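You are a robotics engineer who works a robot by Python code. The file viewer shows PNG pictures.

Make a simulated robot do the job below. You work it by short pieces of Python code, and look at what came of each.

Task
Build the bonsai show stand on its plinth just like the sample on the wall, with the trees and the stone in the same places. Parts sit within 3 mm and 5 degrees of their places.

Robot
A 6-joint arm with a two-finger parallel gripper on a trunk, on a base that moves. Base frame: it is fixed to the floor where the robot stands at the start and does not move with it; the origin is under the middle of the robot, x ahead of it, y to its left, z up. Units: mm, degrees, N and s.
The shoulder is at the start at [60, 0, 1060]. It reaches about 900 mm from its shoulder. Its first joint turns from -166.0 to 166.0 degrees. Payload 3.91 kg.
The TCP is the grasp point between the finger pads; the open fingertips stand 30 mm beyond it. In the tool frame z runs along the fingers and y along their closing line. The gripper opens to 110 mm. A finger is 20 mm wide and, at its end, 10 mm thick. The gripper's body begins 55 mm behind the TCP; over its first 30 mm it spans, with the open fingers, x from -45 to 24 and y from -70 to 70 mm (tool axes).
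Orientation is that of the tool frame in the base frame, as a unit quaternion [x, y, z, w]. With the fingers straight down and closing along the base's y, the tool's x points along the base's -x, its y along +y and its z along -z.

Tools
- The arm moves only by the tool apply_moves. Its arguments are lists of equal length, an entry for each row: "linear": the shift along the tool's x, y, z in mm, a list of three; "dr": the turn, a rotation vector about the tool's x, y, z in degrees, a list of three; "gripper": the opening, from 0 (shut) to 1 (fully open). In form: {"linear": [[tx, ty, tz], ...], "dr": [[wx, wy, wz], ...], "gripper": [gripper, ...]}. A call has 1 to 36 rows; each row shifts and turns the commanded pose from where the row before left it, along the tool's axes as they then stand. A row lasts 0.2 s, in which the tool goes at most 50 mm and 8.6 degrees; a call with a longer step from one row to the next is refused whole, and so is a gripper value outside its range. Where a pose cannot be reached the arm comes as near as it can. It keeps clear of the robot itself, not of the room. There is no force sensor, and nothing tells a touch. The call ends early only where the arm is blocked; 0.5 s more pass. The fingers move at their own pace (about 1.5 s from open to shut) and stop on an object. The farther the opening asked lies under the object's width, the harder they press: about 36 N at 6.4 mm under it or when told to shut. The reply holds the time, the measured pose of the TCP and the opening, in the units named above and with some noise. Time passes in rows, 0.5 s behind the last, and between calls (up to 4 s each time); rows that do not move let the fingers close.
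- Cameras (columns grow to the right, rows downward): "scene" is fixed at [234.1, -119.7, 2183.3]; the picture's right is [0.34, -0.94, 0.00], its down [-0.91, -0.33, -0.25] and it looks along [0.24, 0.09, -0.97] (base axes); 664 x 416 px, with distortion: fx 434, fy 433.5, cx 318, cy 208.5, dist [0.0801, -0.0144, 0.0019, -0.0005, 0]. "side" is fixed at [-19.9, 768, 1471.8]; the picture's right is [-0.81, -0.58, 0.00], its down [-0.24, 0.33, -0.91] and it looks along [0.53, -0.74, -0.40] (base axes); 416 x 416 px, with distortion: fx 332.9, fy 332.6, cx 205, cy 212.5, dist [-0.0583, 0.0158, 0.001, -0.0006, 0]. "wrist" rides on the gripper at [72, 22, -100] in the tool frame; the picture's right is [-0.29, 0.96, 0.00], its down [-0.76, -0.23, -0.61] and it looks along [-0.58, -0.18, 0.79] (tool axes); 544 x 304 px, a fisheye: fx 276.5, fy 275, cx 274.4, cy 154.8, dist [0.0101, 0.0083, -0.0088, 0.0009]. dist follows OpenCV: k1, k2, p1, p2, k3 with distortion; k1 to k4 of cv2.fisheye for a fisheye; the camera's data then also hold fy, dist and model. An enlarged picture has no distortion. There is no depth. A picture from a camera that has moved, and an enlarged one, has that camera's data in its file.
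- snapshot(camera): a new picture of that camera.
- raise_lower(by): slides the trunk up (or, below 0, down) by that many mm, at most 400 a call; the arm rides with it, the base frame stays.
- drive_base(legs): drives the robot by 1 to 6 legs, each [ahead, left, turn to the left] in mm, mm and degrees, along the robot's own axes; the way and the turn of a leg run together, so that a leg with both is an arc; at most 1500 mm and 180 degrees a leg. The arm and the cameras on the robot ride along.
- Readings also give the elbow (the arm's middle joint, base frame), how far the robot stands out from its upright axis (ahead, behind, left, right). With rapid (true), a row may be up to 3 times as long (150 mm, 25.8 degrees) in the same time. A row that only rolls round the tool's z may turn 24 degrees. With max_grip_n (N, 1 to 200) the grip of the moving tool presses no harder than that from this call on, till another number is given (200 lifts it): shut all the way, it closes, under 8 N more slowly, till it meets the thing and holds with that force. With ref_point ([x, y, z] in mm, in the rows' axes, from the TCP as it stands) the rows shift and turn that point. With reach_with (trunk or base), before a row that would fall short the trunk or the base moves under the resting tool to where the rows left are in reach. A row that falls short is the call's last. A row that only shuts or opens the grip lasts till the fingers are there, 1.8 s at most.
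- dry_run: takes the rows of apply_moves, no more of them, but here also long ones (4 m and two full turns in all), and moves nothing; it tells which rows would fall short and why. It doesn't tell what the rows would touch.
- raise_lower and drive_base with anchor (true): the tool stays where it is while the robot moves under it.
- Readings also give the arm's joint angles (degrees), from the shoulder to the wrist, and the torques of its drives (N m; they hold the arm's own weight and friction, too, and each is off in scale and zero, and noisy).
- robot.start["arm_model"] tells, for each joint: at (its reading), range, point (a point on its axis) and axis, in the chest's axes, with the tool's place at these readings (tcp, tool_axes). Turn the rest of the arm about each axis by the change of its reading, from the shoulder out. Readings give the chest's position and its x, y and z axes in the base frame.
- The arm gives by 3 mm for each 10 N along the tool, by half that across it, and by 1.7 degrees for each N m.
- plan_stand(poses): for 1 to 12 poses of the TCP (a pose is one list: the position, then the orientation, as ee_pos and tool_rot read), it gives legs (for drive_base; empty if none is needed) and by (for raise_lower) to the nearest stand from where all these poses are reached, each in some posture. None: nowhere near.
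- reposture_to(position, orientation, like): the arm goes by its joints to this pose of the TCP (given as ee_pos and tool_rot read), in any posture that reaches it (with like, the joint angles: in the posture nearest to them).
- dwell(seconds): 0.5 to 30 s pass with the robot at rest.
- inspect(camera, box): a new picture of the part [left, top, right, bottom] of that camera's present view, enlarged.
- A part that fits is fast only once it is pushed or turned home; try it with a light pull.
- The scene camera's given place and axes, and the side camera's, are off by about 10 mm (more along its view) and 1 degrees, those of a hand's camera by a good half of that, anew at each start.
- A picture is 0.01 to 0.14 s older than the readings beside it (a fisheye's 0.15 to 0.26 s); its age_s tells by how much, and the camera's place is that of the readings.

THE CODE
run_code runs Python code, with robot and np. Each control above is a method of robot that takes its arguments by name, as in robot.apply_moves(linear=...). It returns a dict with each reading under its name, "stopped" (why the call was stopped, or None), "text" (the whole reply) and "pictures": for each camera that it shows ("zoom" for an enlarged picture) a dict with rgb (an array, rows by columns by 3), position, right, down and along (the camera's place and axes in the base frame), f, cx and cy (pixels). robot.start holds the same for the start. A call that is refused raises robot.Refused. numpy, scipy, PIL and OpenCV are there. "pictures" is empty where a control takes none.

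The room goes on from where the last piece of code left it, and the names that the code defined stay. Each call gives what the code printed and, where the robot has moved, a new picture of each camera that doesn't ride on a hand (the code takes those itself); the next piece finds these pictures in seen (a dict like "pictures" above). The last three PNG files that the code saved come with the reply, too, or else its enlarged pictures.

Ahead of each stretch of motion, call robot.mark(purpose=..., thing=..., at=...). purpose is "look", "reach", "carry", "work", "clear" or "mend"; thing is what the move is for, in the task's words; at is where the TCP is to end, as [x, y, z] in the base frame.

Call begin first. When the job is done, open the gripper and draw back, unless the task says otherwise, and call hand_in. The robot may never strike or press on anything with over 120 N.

Request:
begin()

```text
The code runs in /workdir/runs/start0.
clock: 0.0
ee_pos: [275.2, -287.0, 1094.9]
tool_rot: [0.0, 1.0, 0.0, 0.0]
finger_gap: 110.0
joint angles: [53.0, 11.7, 0.0, 94.5, 0.0, 73.8, -53.0]
joint torques: [-0.18, -9.43, -0.35, -7.54, -0.14, 0.0, -0.03]
elbow: [88.3, -36.0, 1424.3]
trunk travel left (down, up): [-500.0, 90.0]
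robot x, y, heading: [-0.3, 3.8, 0.0]
stands out: [330.0, 296.0, 296.0, 356.0]
chest position: [-0.0, -0.1, 1059.1]
chest axes: [[1.0, 0.0, -0.0001], [0.0, 1.0, 0.0001], [0.0001, -0.0001, 1.0]]
at 0 s; pictures: scene, side
```

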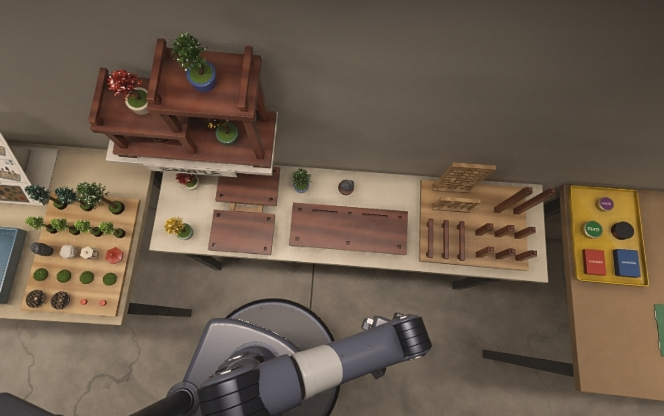

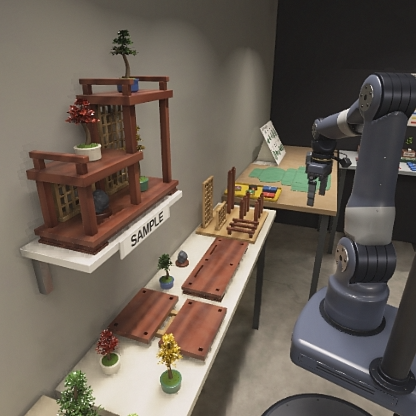

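```python
from PIL import Image
import cv2, json
print(robot.start.keys())
print(robot.start['arm_model'])
print(robot.start['text'])
def save(p,name,scale=1):
    im=Image.fromarray(np.asarray(p['rgb']).astype(np.uint8))
    if scale!=1: im=im.resize((int(im.width*scale),int(im.height*scale)),Image.LANCZOS)
    im.save(name)
Z={}
def insp(cam,box,name):
    r=robot.inspect(camera=cam,box=box)
    p=r['pictures']['zoom']
    Z[name]=p
    save(p,name+'.png')
    return p
p=insp('scene',[80,20,290,190],'s_sample')
print({k:(v if k!='rgb' else v.shape) for k,v in p.items()})
p=insp('side',[10,20,200,280],'d_sample')
print({k:(v if k!='rgb' else v.shape) for k,v in p.items()})
p=insp('scene',[410,150,570,280],'s_rack')
```

```text
dict_keys(['stopped', 'text', 'clock', 'ee_pos', 'tool_rot', 'finger_gap', 'joint angles', 'joint torques', 'elbow', 'trunk travel left (down, up)', 'robot x, y, heading', 'stands out', 'chest position', 'chest axes', 'pictures', 'arm_model'])
{'at': [52.96, 11.66, 0.0, 94.5, 0.0, 73.84, -52.97], 'range': [[-164.0, 164.0], [-84.0, 118.0], [0.0, 0.0], [2.0, 152.0], [-164.0, 164.0], [-115.0, 115.0], [-172.0, 172.0]], 'point': [[59.9, 0.1, -165.5], [59.9, 0.1, 0.2], [73.2, -17.5, 107.1], [86.4, -35.2, 362.7], [143.6, -110.9, 304.0], [275.8, -286.1, 240.5], [275.8, -286.1, 170.5]], 'axis': [[0.0001, -0.0001, -1.0], [0.7982, 0.6024, 0.0], [0.0, 0.0, 0.0], [0.7982, 0.6024, 0.0], [0.5786, -0.7667, -0.2782], [0.7982, 0.6024, 0.0], [0.0001, -0.0002, -1.0]], 'slides': [False, False, False, False, False, False, False], 'tcp': [275.8, -286.1, 35.5], 'tool_axes': [[-1.0, -0.0001, -0.0001], [-0.0001, 1.0, -0.0002], [0.0001, -0.0002, -1.0]]}
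clock: 0.0
ee_pos: [275.2, -287.0, 1094.9]
tool_rot: [0.0, 1.0, 0.0, 0.0]
finger_gap: 110.0
joint angles: [53.0, 11.7, 0.0, 94.5, 0.0, 73.8, -53.0]
joint torques: [-0.18, -9.43, -0.35, -7.54, -0.14, 0.0, -0.03]
elbow: [88.3, -36.0, 1424.3]
trunk travel left (down, up): [-500.0, 90.0]
robot x, y, heading: [-0.3, 3.8, 0.0]
stands out: [330.0, 296.0, 296.0, 356.0]
chest position: [-0.0, -0.1, 1059.1]
chest axes: [[1.0, 0.0, -0.0001], [0.0, 1.0, 0.0001], [0.0001, -0.0001, 1.0]]
{'position': array([ 234.1, -119.7, 2183.3]), 'right': array([ 0.3432, -0.9392,  0.    ]), 'down': array([-0.9086, -0.332 , -0.2533]), 'along': array([ 0.2379,  0.087 , -0.9674]), 'f': 1071.0, 'cx': 653.1, 'cy': 460.2, 'age_s': 0.13, 'rgb': (415, 664, 3)}
{'position': array([ -19.9,  768. , 1471.8]), 'right': array([-0.8115, -0.5843,  0.    ]), 'down': array([-0.2359,  0.3276, -0.9149]), 'along': array([ 0.5346, -0.7425, -0.4037]), 'f': 515.5, 'cx': 345.8, 'cy': 309.3, 'age_s': 0.1, 'rgb': (416, 416, 3)}
at 0 s; pictures: s_sample.png, d_sample.png, s_rack.png
```

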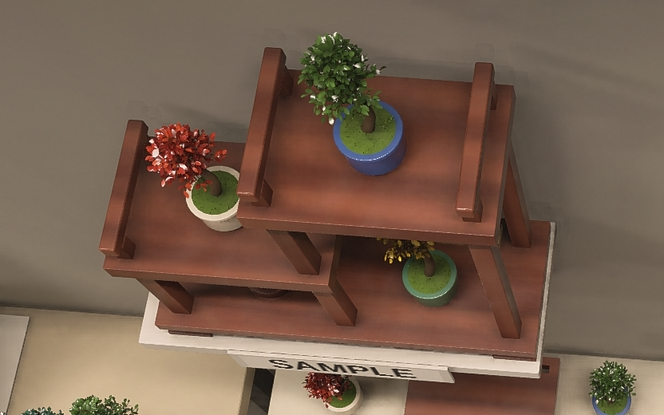

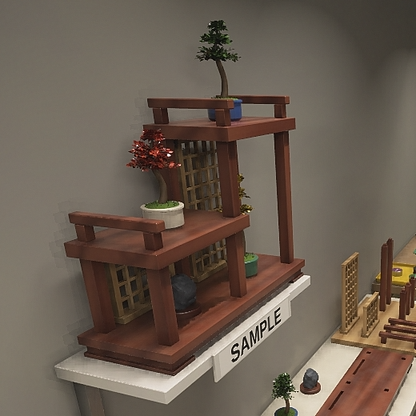

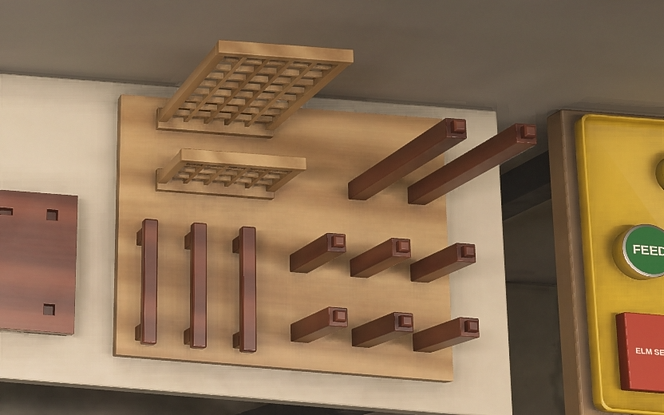

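```python
p=insp('scene',[280,180,420,268],'s_plinth')
p=insp('scene',[155,160,300,260],'s_shelves')
p=insp('side',[80,230,260,410],'d_table')
```

```text
at 0 s; pictures: s_plinth.png, s_shelves.png, d_table.png
```

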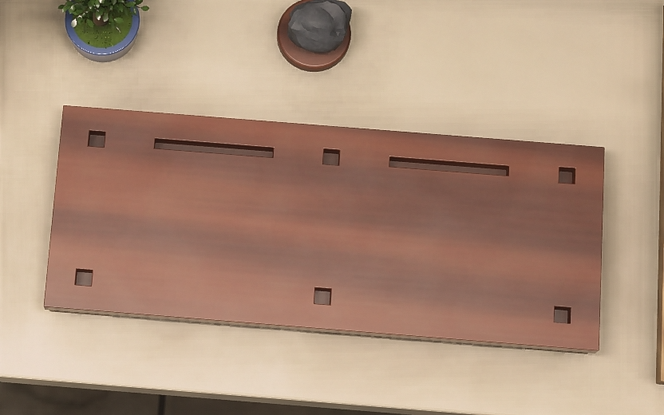

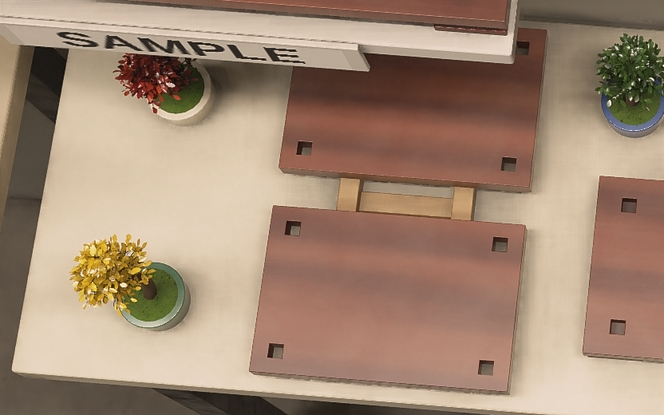

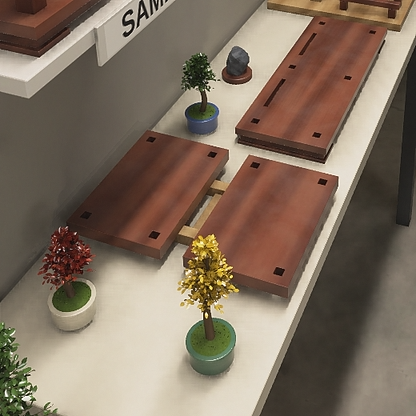

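```python
p=insp('side',[20,140,150,270],'d_sample_low')
p=insp('side',[70,20,190,140],'d_sample_top')
p=insp('side',[190,160,280,250],'d_rack')
for n in ['d_sample_low','d_sample_top','d_rack']: save(Z[n],n+'.png',2)
```

```text
at 0 s; pictures: d_sample_low.png, d_sample_top.png, d_rack.png
```

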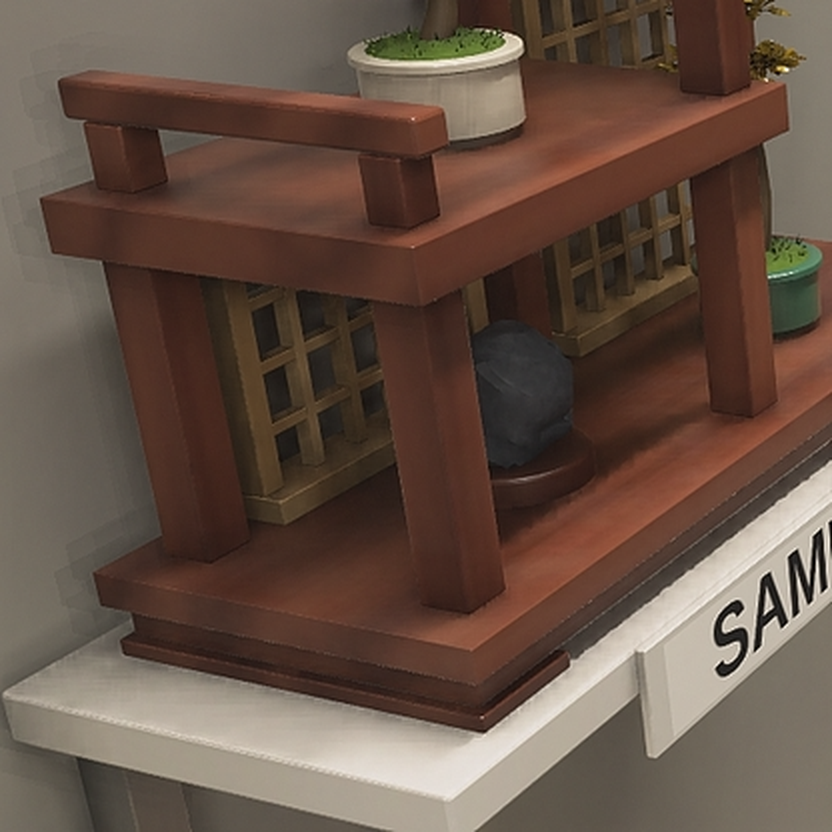

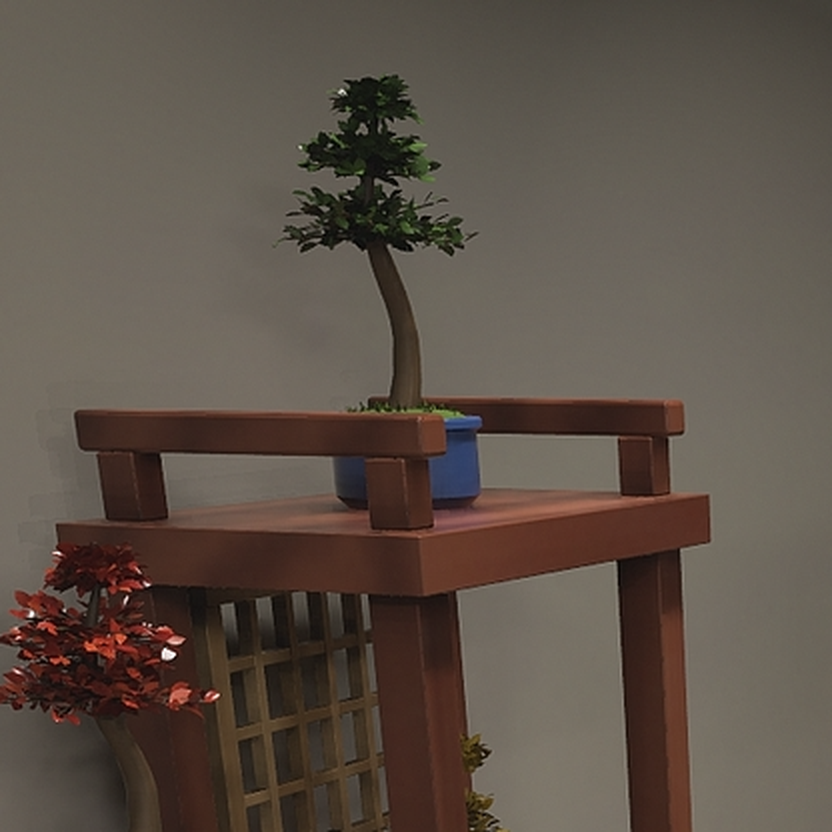

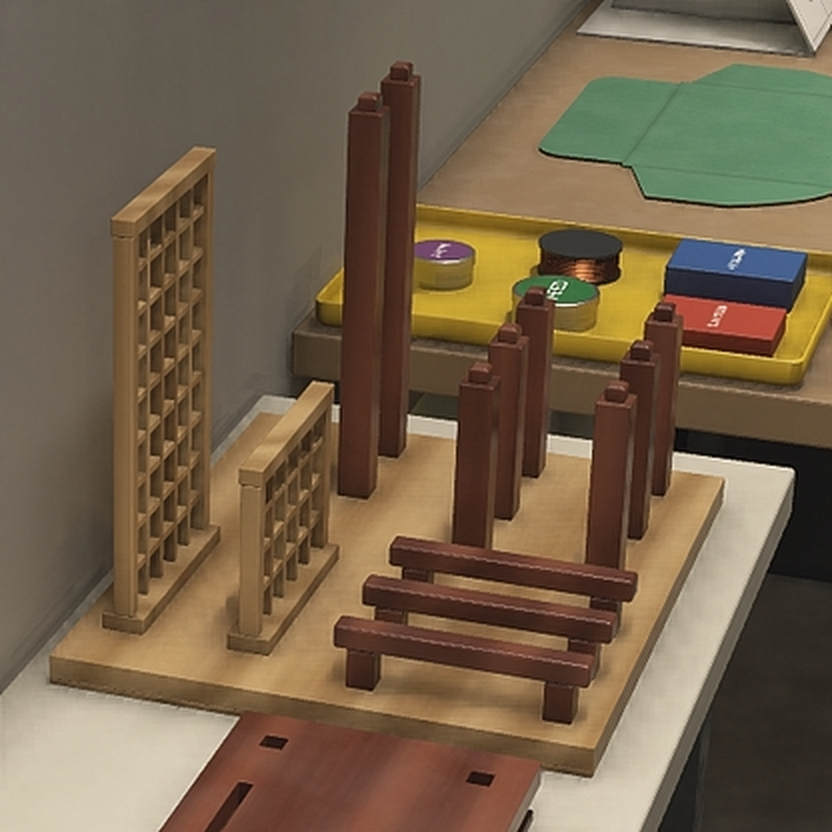

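```python
import time
r=robot.snapshot(camera='wrist')
print(r['text'])
w0=r['pictures']['wrist']
print({k:(v if k!='rgb' else v.shape) for k,v in w0.items()})
save(w0,'w0.png',2)
print({k:(v if k!='rgb' else v.shape) for k,v in robot.start['pictures']['scene'].items()})
save(robot.start['pictures']['scene'],'scene0.png',2)
save(robot.start['pictures']['side'],'side0.png',2)
```

```text
taken
{'position': array([ 204.4, -265.4, 1194.6]), 'right': array([ 0.2889,  0.9574, -0.0012]), 'down': array([ 0.7604, -0.2287,  0.6079]), 'along': array([ 0.5816, -0.1766, -0.7941]), 'f': 276.5, 'cx': 274.4, 'cy': 154.8, 'fy': 275.0, 'dist': array([ 0.0101,  0.0083, -0.0088,  0.0009]), 'model': 'fisheye', 'age_s': 0.185, 'rgb': (304, 544, 3)}
{'position': array([ 234.1, -119.7, 2183.3]), 'right': array([ 0.3432, -0.9392,  0.    ]), 'down': array([-0.9086, -0.332 , -0.2533]), 'along': array([ 0.2379,  0.087 , -0.9674]), 'f': 434.0, 'cx': 318.0, 'cy': 208.5, 'fy': 433.5, 'dist': array([ 0.0801, -0.0144,  0.0019, -0.0005,  0.    ]), 'model': 'radial', 'age_s': 0.13, 'rgb': (416, 664, 3)}
at 0 s; pictures: w0.png, scene0.png, side0.png
```

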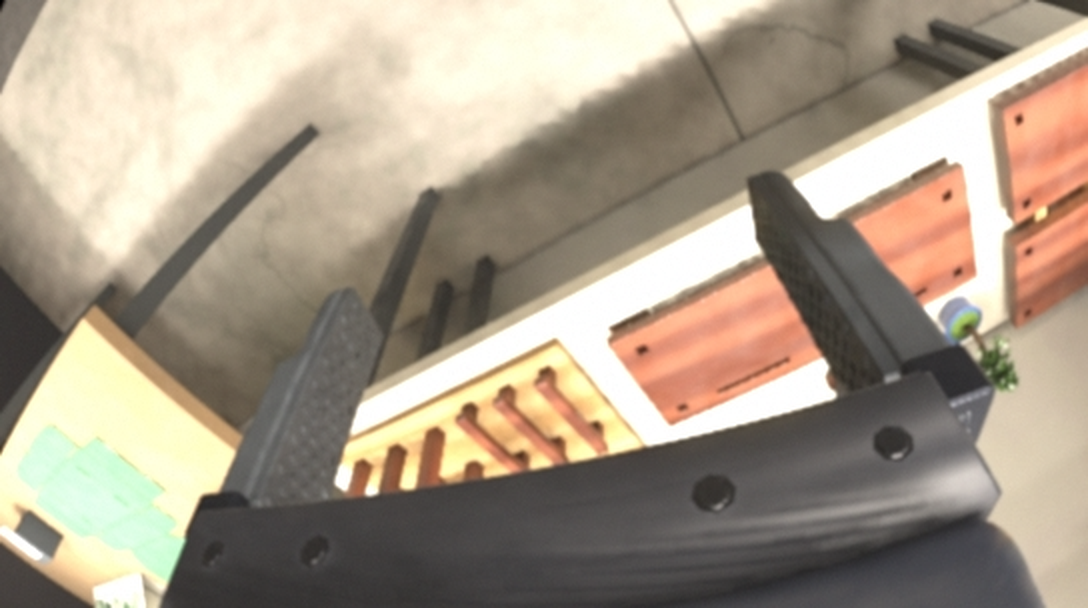

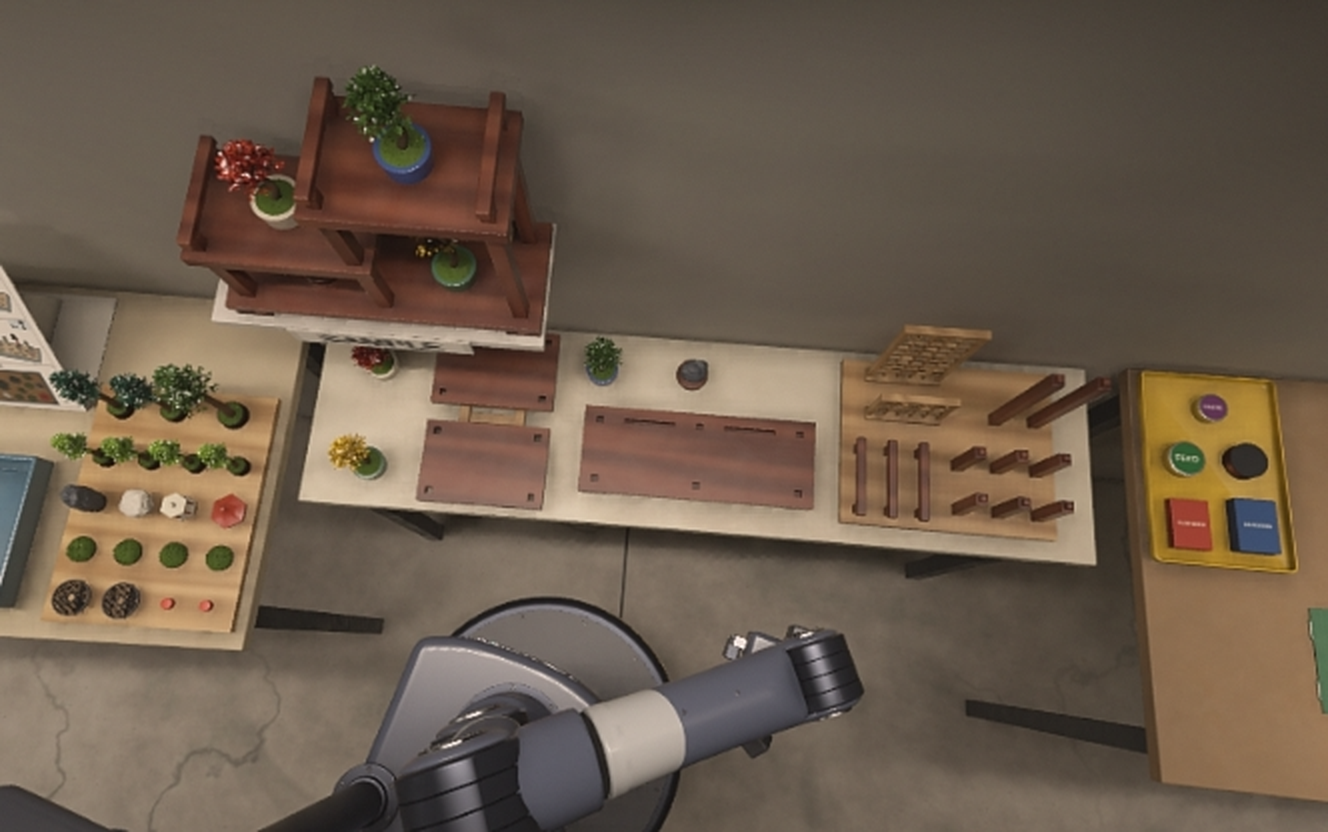

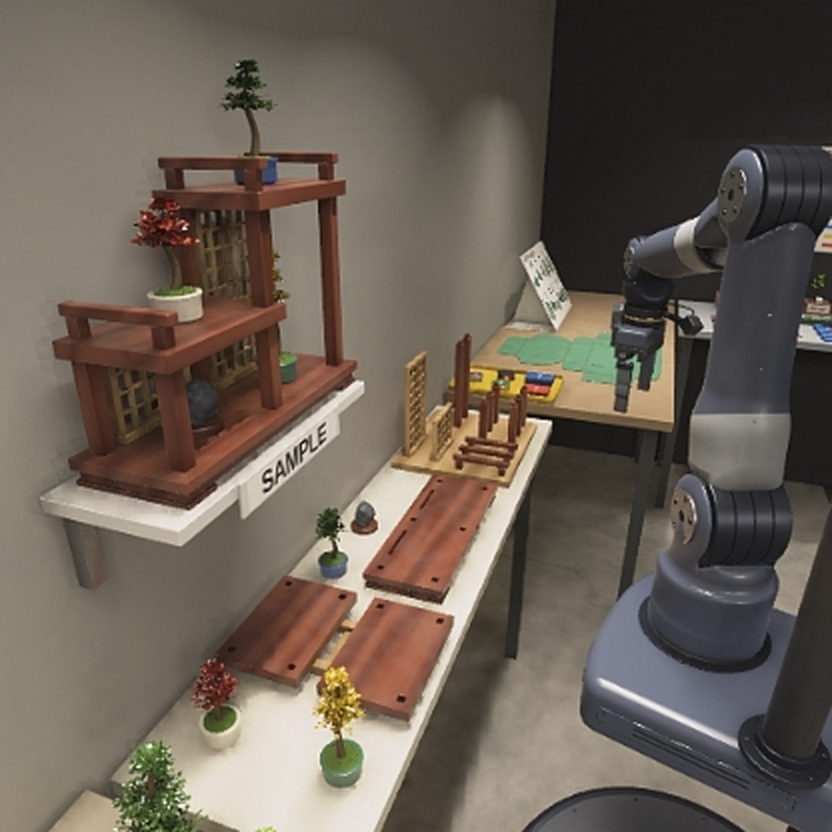

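```python
lib = r'''
import numpy as np, cv2
from PIL import Image, ImageDraw
from scipy.spatial.transform import Rotation as Rot
from scipy.optimize import least_squares
def camR(p):
    R=np.array([p['right'],p['down'],p['along']],float).T
    U,S,Vt=np.linalg.svd(R); return U@Vt
def crop(p,box,name,scale=None,grid=True,pts=None,lines=None,gain=1.0,gamma=1.0,maxs=1000):
    l,t,r,b=[int(round(x)) for x in box]
    a=np.asarray(p['rgb']).astype(np.float32)
    a=(np.clip(a*gain/255,0,1)**gamma*255).astype(np.uint8)
    im=Image.fromarray(a).crop((l,t,r,b))
    if scale is None: scale=min(maxs/(r-l),maxs/(b-t))
    im=im.resize((int(round((r-l)*scale)),int(round((b-t)*scale))),Image.BICUBIC)
    sx=im.width/(r-l); sy=im.height/(b-t)
    d=ImageDraw.Draw(im)
    T=lambda u,v:((u-l+0.5)*sx-0.5,(v-t+0.5)*sy-0.5)
    if grid:
        st=[s for s in (5,10,20,50,100,200,500) if s*scale>=55][0]
        for u in range((l//st+1)*st,r,st):
            x,_=T(u,0); d.line([(x,0),(x,8)],fill=(0,255,255)); d.text((x+2,8),str(u),fill=(0,255,255))
        for v in range((t//st+1)*st,b,st):
            _,y=T(0,v); d.line([(0,y),(8,y)],fill=(0,255,255)); d.text((10,y-4),str(v),fill=(0,255,255))
    if lines is not None:
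        for ln in lines:
            col=(0,255,0)
            if isinstance(ln,tuple): ln,col=ln
            d.line([T(*q) for q in ln],fill=col,width=1)
    if pts is not None:
        for q in pts:
            x,y=T(q[0],q[1]); d.line([(x-4,y),(x+4,y)],fill=(0,255,0)); d.line([(x,y-4),(x,y+4)],fill=(0,255,0))
    if name: im.save(name)
    return im
'''
open('lib1.py','w').write(lib); exec(lib)
def mosaic(cam,box,zoom=6):
    base=robot.start['pictures'][cam]; H,W=base['rgb'].shape[:2]
    tw,th=W/zoom,H/zoom
    tiles=[]
    xs=np.arange(box[0],box[2]-tw*0.15,tw*0.85); ys=np.arange(box[1],box[3]-th*0.15,th*0.85)
    for y in ys:
        for x in xs:
            x=min(x,W-tw); y2=min(y,H-th)
            tiles.append(robot.inspect(camera=cam,box=[float(x),float(y2),float(x+tw),float(y2+th)])['pictures']['zoom'])
    return tiles
t0=time.time()
tS=mosaic('scene',[80,25,570,285])
print(len(tS),time.time()-t0,[(t['f'],t['cx'],t['cy'],t['rgb'].shape) for t in tS[:4]])
tD=mosaic('side',[15,20,285,410])
print(len(tD),time.time()-t0,[(t['f'],t['cx'],t['cy'],t['rgb'].shape) for t in tD[:4]])
def stitch(tiles,f):
    ext=np.array([[-t['cx']/t['f'],-t['cy']/t['f'],(t['rgb'].shape[1]-1-t['cx'])/t['f'],(t['rgb'].shape[0]-1-t['cy'])/t['f']] for t in tiles])
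    cx=-np.floor(ext[:,0].min()*f); cy=-np.floor(ext[:,1].min()*f)
    W=int(ext[:,2].max()*f+cx)+1; H=int(ext[:,3].max()*f+cy)+1
    acc=np.zeros((H,W,3),np.float32); ws=np.zeros((H,W),np.float32)
    for t in tiles:
        s=f/t['f']; M=np.array([[s,0,cx-s*t['cx']],[0,s,cy-s*t['cy']]])
        h,w=t['rgb'].shape[:2]
        wy=np.minimum(np.arange(h),np.arange(h)[::-1]); wx=np.minimum(np.arange(w),np.arange(w)[::-1])
        wt=np.clip(np.minimum(wy[:,None],wx[None,:])-1,0,30).astype(np.float32)
        a=cv2.warpAffine(t['rgb'].astype(np.float32),M,(W,H),flags=cv2.INTER_CUBIC,borderMode=cv2.BORDER_REPLICATE)
        ww=cv2.warpAffine(wt,M,(W,H))
        acc+=a*ww[...,None]; ws+=ww
    out={k:tiles[0][k] for k in ('position','right','down','along')}
    out.update(f=f,cx=cx,cy=cy,rgb=np.clip(acc/np.maximum(ws,1e-6)[...,None],0,255).astype(np.uint8))
    return out
MS=stitch(tS,2604.); MD=stitch(tD,2000.)
print(MS['rgb'].shape,MS['cx'],MS['cy'],MD['rgb'].shape,MD['cx'],MD['cy'])
crop(MS,[0,0,MS['rgb'].shape[1],MS['rgb'].shape[0]],'MS.png',maxs=1500)
crop(MD,[0,0,MD['rgb'].shape[1],MD['rgb'].shape[0]],'MD.png',maxs=1400)
```

```text
30 27.598382234573364 [(2615.5, 1407.3, 1088.2, (415, 664, 3)), (2627.8, 861.3, 1099.2, (415, 664, 3)), (2619.0, 299.0, 1098.7, (415, 664, 3)), (2624.7, -262.5, 1098.0, (415, 664, 3))]
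35 51.37650227546692 [(1863.6, 1100.7, 1117.6, (416, 416, 3)), (1885.4, 765.5, 1121.9, (416, 416, 3)), (1905.4, 426.5, 1127.9, (416, 416, 3)), (1907.7, 81.9, 1128.8, (416, 416, 3))]
(1818, 3405, 3) 1408.0 1093.0 (2463, 1896, 3) 1182.0 1200.0
at 0 s; pictures: MS.png, MD.png
```

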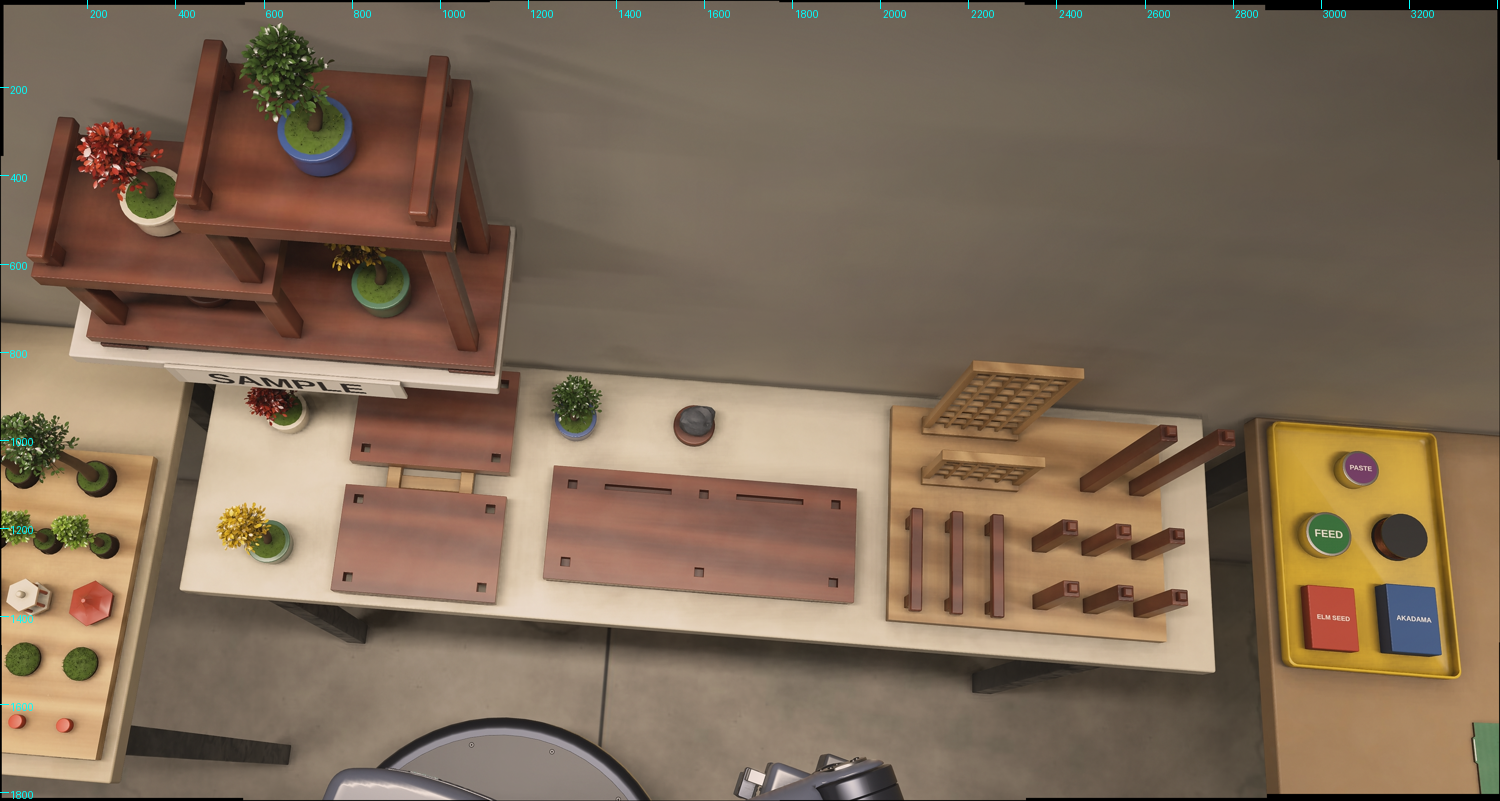

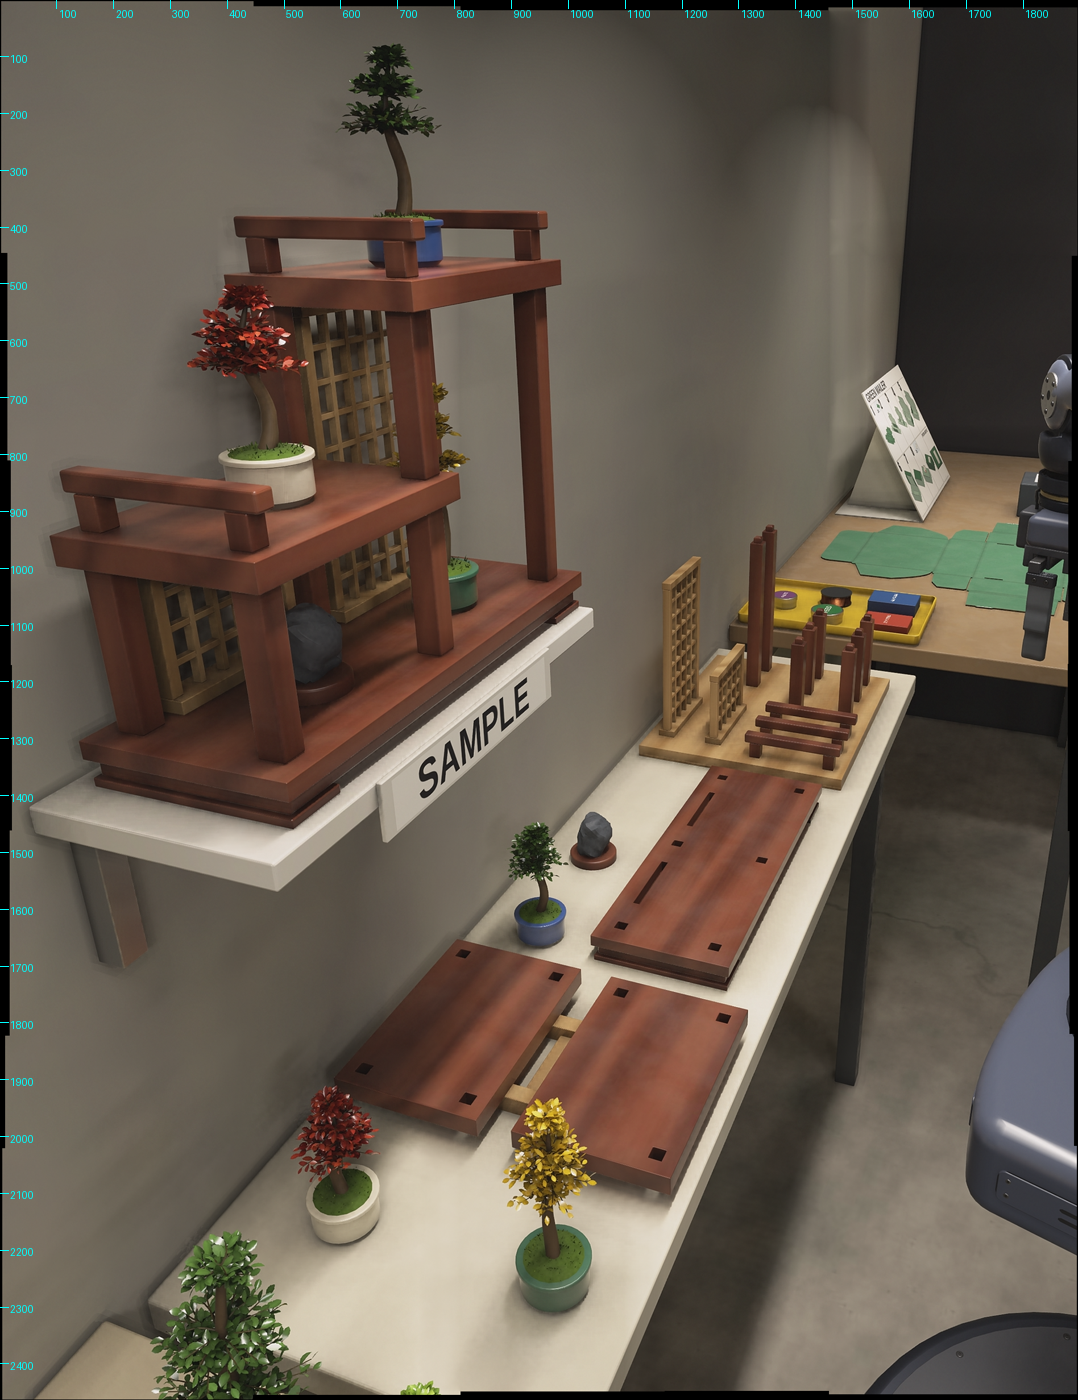

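```python
lib2=r'''
def ray(p,u,v):
    if p.get('model')=='fisheye':
        K=np.array([[p['f'],0,p['cx']],[0,p['fy'],p['cy']],[0,0,1]])
        x=cv2.fisheye.undistortPoints(np.array([[[u,v]]],float),K,np.array(p['dist'],float))[0,0]
        d=np.array([x[0],x[1],1.])
    else: d=np.array([(u-p['cx'])/p['f'],(v-p['cy'])/p['f'],1.])
    d=camR(p)@d
    return np.array(p['position'],float),d/np.linalg.norm(d)
def proj(p,X):
    X=np.asarray(X,float); c=(X-np.array(p['position'],float))@camR(p)
    if p.get('model')=='fisheye':
        r=np.hypot(c[...,0],c[...,1]); th=np.arctan2(r,c[...,2]); k=p['dist']
        td=th*(1+k[0]*th**2+k[1]*th**4+k[2]*th**6+k[3]*th**8)
        return np.stack([p['f']*td*c[...,0]/r+p['cx'],p['fy']*td*c[...,1]/r+p['cy']],-1)
    return np.stack([p['f']*c[...,0]/c[...,2]+p['cx'],p['f']*c[...,1]/c[...,2]+p['cy']],-1)
def tri(*rs):
    A=np.zeros((3,3)); b=np.zeros(3)
    for o,d in rs:
        M=np.eye(3)-np.outer(d,d); A+=M; b+=M@o
    X=np.linalg.solve(A,b)
    return X,max(np.linalg.norm((np.eye(3)-np.outer(d,d))@(X-o)) for o,d in rs)
def onz(p,u,v,z):
    o,d=ray(p,u,v); return o+d*(z-o[2])/d[2]
'''
open('lib2.py','w').write(lib2); exec(lib2)
np.set_printoptions(precision=2,suppress=True,linewidth=160)
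s=3405/1500; d=2463/1400
pairs={'pl_BL':((572.5,484),(621.5,926)),'pl_FL':((565.5,561.5),(714,946.5)),'pl_BM':((704,494.5),(677.5,843.5)),'pl_FM':((699,572),(762,860)),'pl_BR':((835.5,505),(722.5,777.5)),'pl_FR':((833,582.5),(799,791)),
'shF_BL':((358.5,498),(555,1135)),'shF_BR':((490,509),(621,992.5)),'shF_FR':((481.5,587.5),(723.5,1018)),'shF_FL':((347.5,577),(657,1154)),
'shB_FL':((365.5,448),(468,1099)),'shB_FR':((496,457.5),(556,976)),'shB_BR':((504,383),(463,954)),
'tall1':((1171,433),(759,539)),'tall2':((1229,437),(770,527)),'short_b1':((1072,527),(799,641)),'short_f1':((1073,587),(850,647)),'short_f3':((1182,596),(868,614)),
'tableFR':((1215,671),(915,676)),'rackFL':((886,620),(839,779)),'rackBL':((891,407),(640,745)),'latT_TLF':((972,368),(672,583)),
'S_plFL':((86,337),(290,781)),'S_plFR':((494,366),(581,572)),'S_upFL':((174,218),(411,280)),'S_upFR':((455,240),(560,261)),'S_loFL':((30,272),(255,566)),'S_loFR':((275,291),(459,474))}
for k,(a,b) in pairs.items():
    X,e=tri(ray(MS,a[0]*s,a[1]*s),ray(MD,b[0]*d,b[1]*d)); print(k,X,round(e,1))
```

```text
pl_BL [549.14  58.43 813.32] 1.5
pl_FL [456.96  32.77 813.52] 3.2
pl_BM [593.52 -98.02 810.8 ] 2.2
pl_FM [ 500.62 -123.65  811.03] 3.0
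pl_BR [ 637.43 -254.36  809.06] 2.6
pl_FR [ 544.97 -280.16  808.82] 3.4
shF_BL [435.77 295.85 812.58] 5.8
shF_BR [484.06 141.42 819.03] 1.9
shF_FR [391.84 115.7  818.46] 3.1
shF_FL [347.84 270.86 822.43] 3.0
shB_FL [501.22 313.25 822.4 ] 0.3
shB_FR [546.32 158.1  819.25] 0.7
shB_BR [639.17 183.91 818.56] 0.7
tall1 [ 775.01 -546.88 1013.74] 1.7
tall2 [ 792.09 -605.5  1014.32] 2.2
short_b1 [ 681.45 -509.04  894.38] 3.1
short_f1 [ 613.35 -527.17  895.82] 2.8
short_f3 [ 644.59 -643.02  901.36] 3.5
tableFR [ 609.43 -753.41  774.1 ] 4.5
rackFL [ 528.1  -354.83  796.7 ] 5.7
rackBL [ 786.75 -283.92  796.8 ] 1.7
latT_TLF [ 771.62 -329.49 1010.87] 1.3
S_plFL [ 433.82  473.72 1196.87] 4.3
S_plFR [ 540.33  115.44 1189.4 ] 1.7
S_upFL [ 490.39  315.55 1424.81] 6.3
S_upFR [ 547.39  121.23 1421.37] 3.7
S_loFL [ 444.05  471.24 1309.6 ] 7.7
S_loFR [ 500.75  279.2  1306.49] 4.7
at 0 s; pictures: none, as the robot has not moved
```

```python
crop(MS,[2300,930,2850,1430],'a.png',maxs=1200,gamma=0.8)
crop(MS,[1990,790,2500,1430],'b.png',maxs=1200,gamma=0.8)
crop(MD,[1100,900,1620,1420],'c.png',maxs=1300,gamma=0.8)
```

```text
at 0 s; pictures: a.png, b.png, c.png
```

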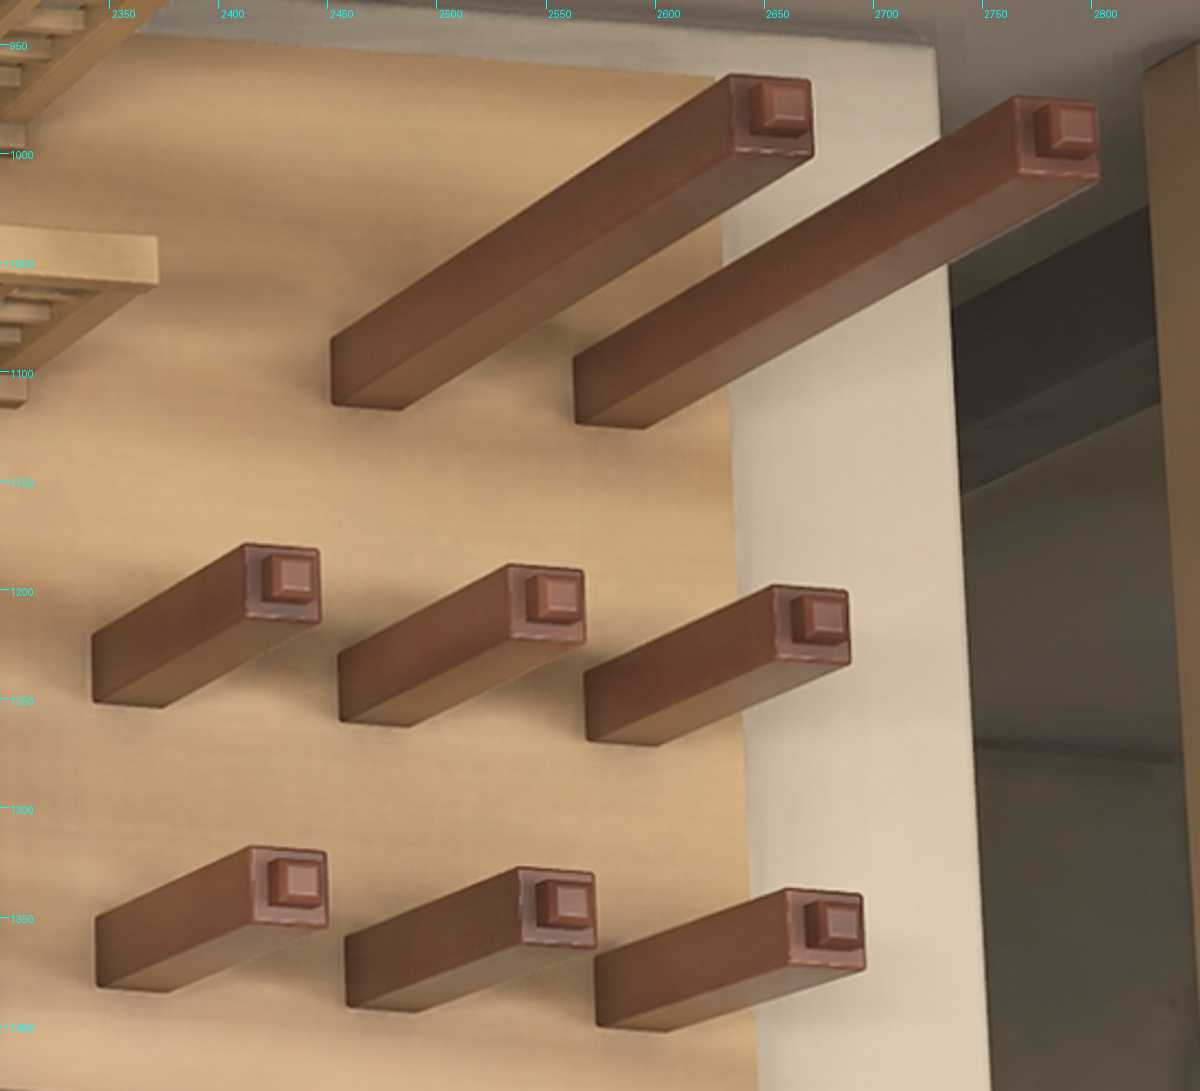

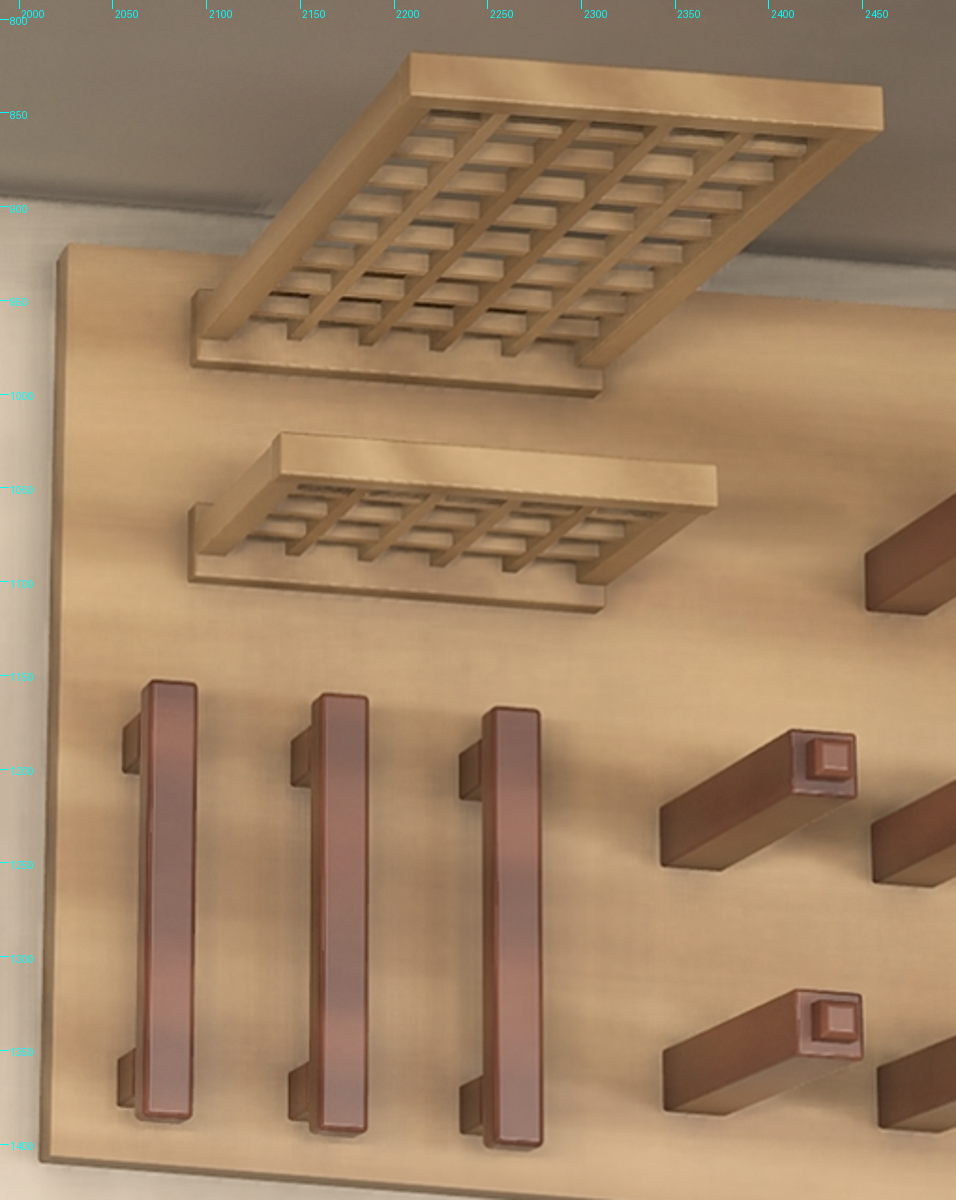

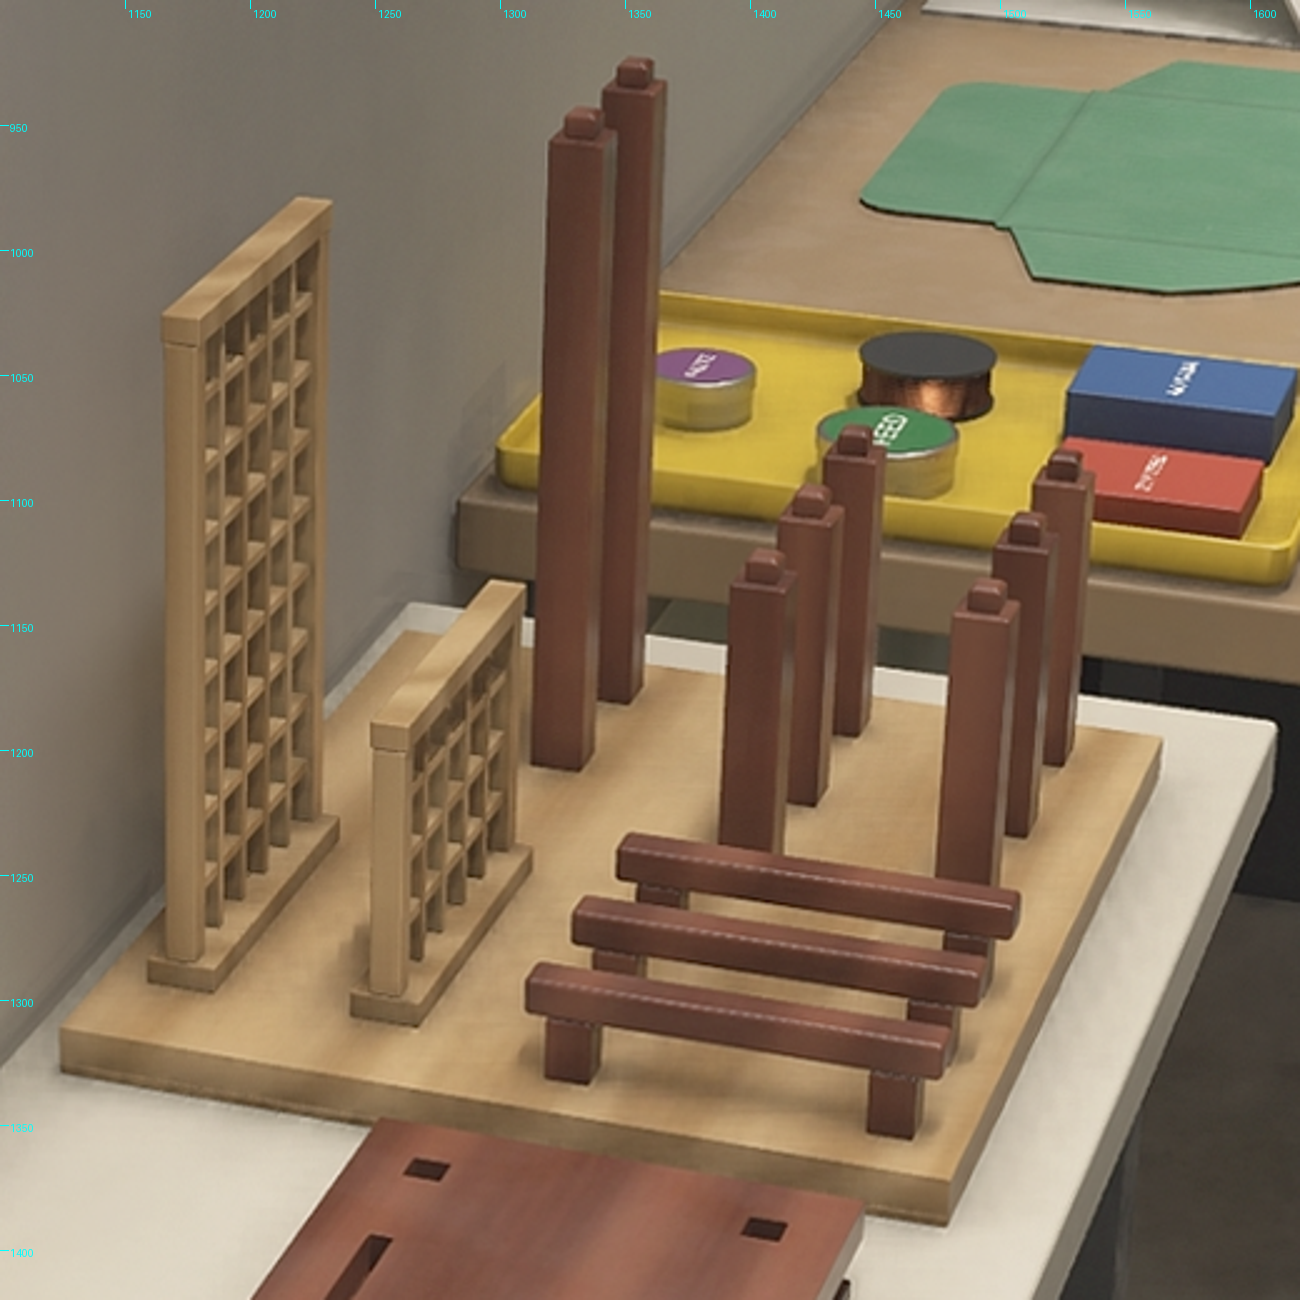

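```python
crop(MS,[720,820,1260,1400],'a.png',maxs=1200,gamma=0.8)
crop(MS,[1200,830,1980,1400],'b.png',maxs=1400,gamma=0.8)
crop(MD,[500,1380,1400,2330],'c.png',maxs=1300,gamma=0.8)
```

```text
at 0 s; pictures: a.png, b.png, c.png
```

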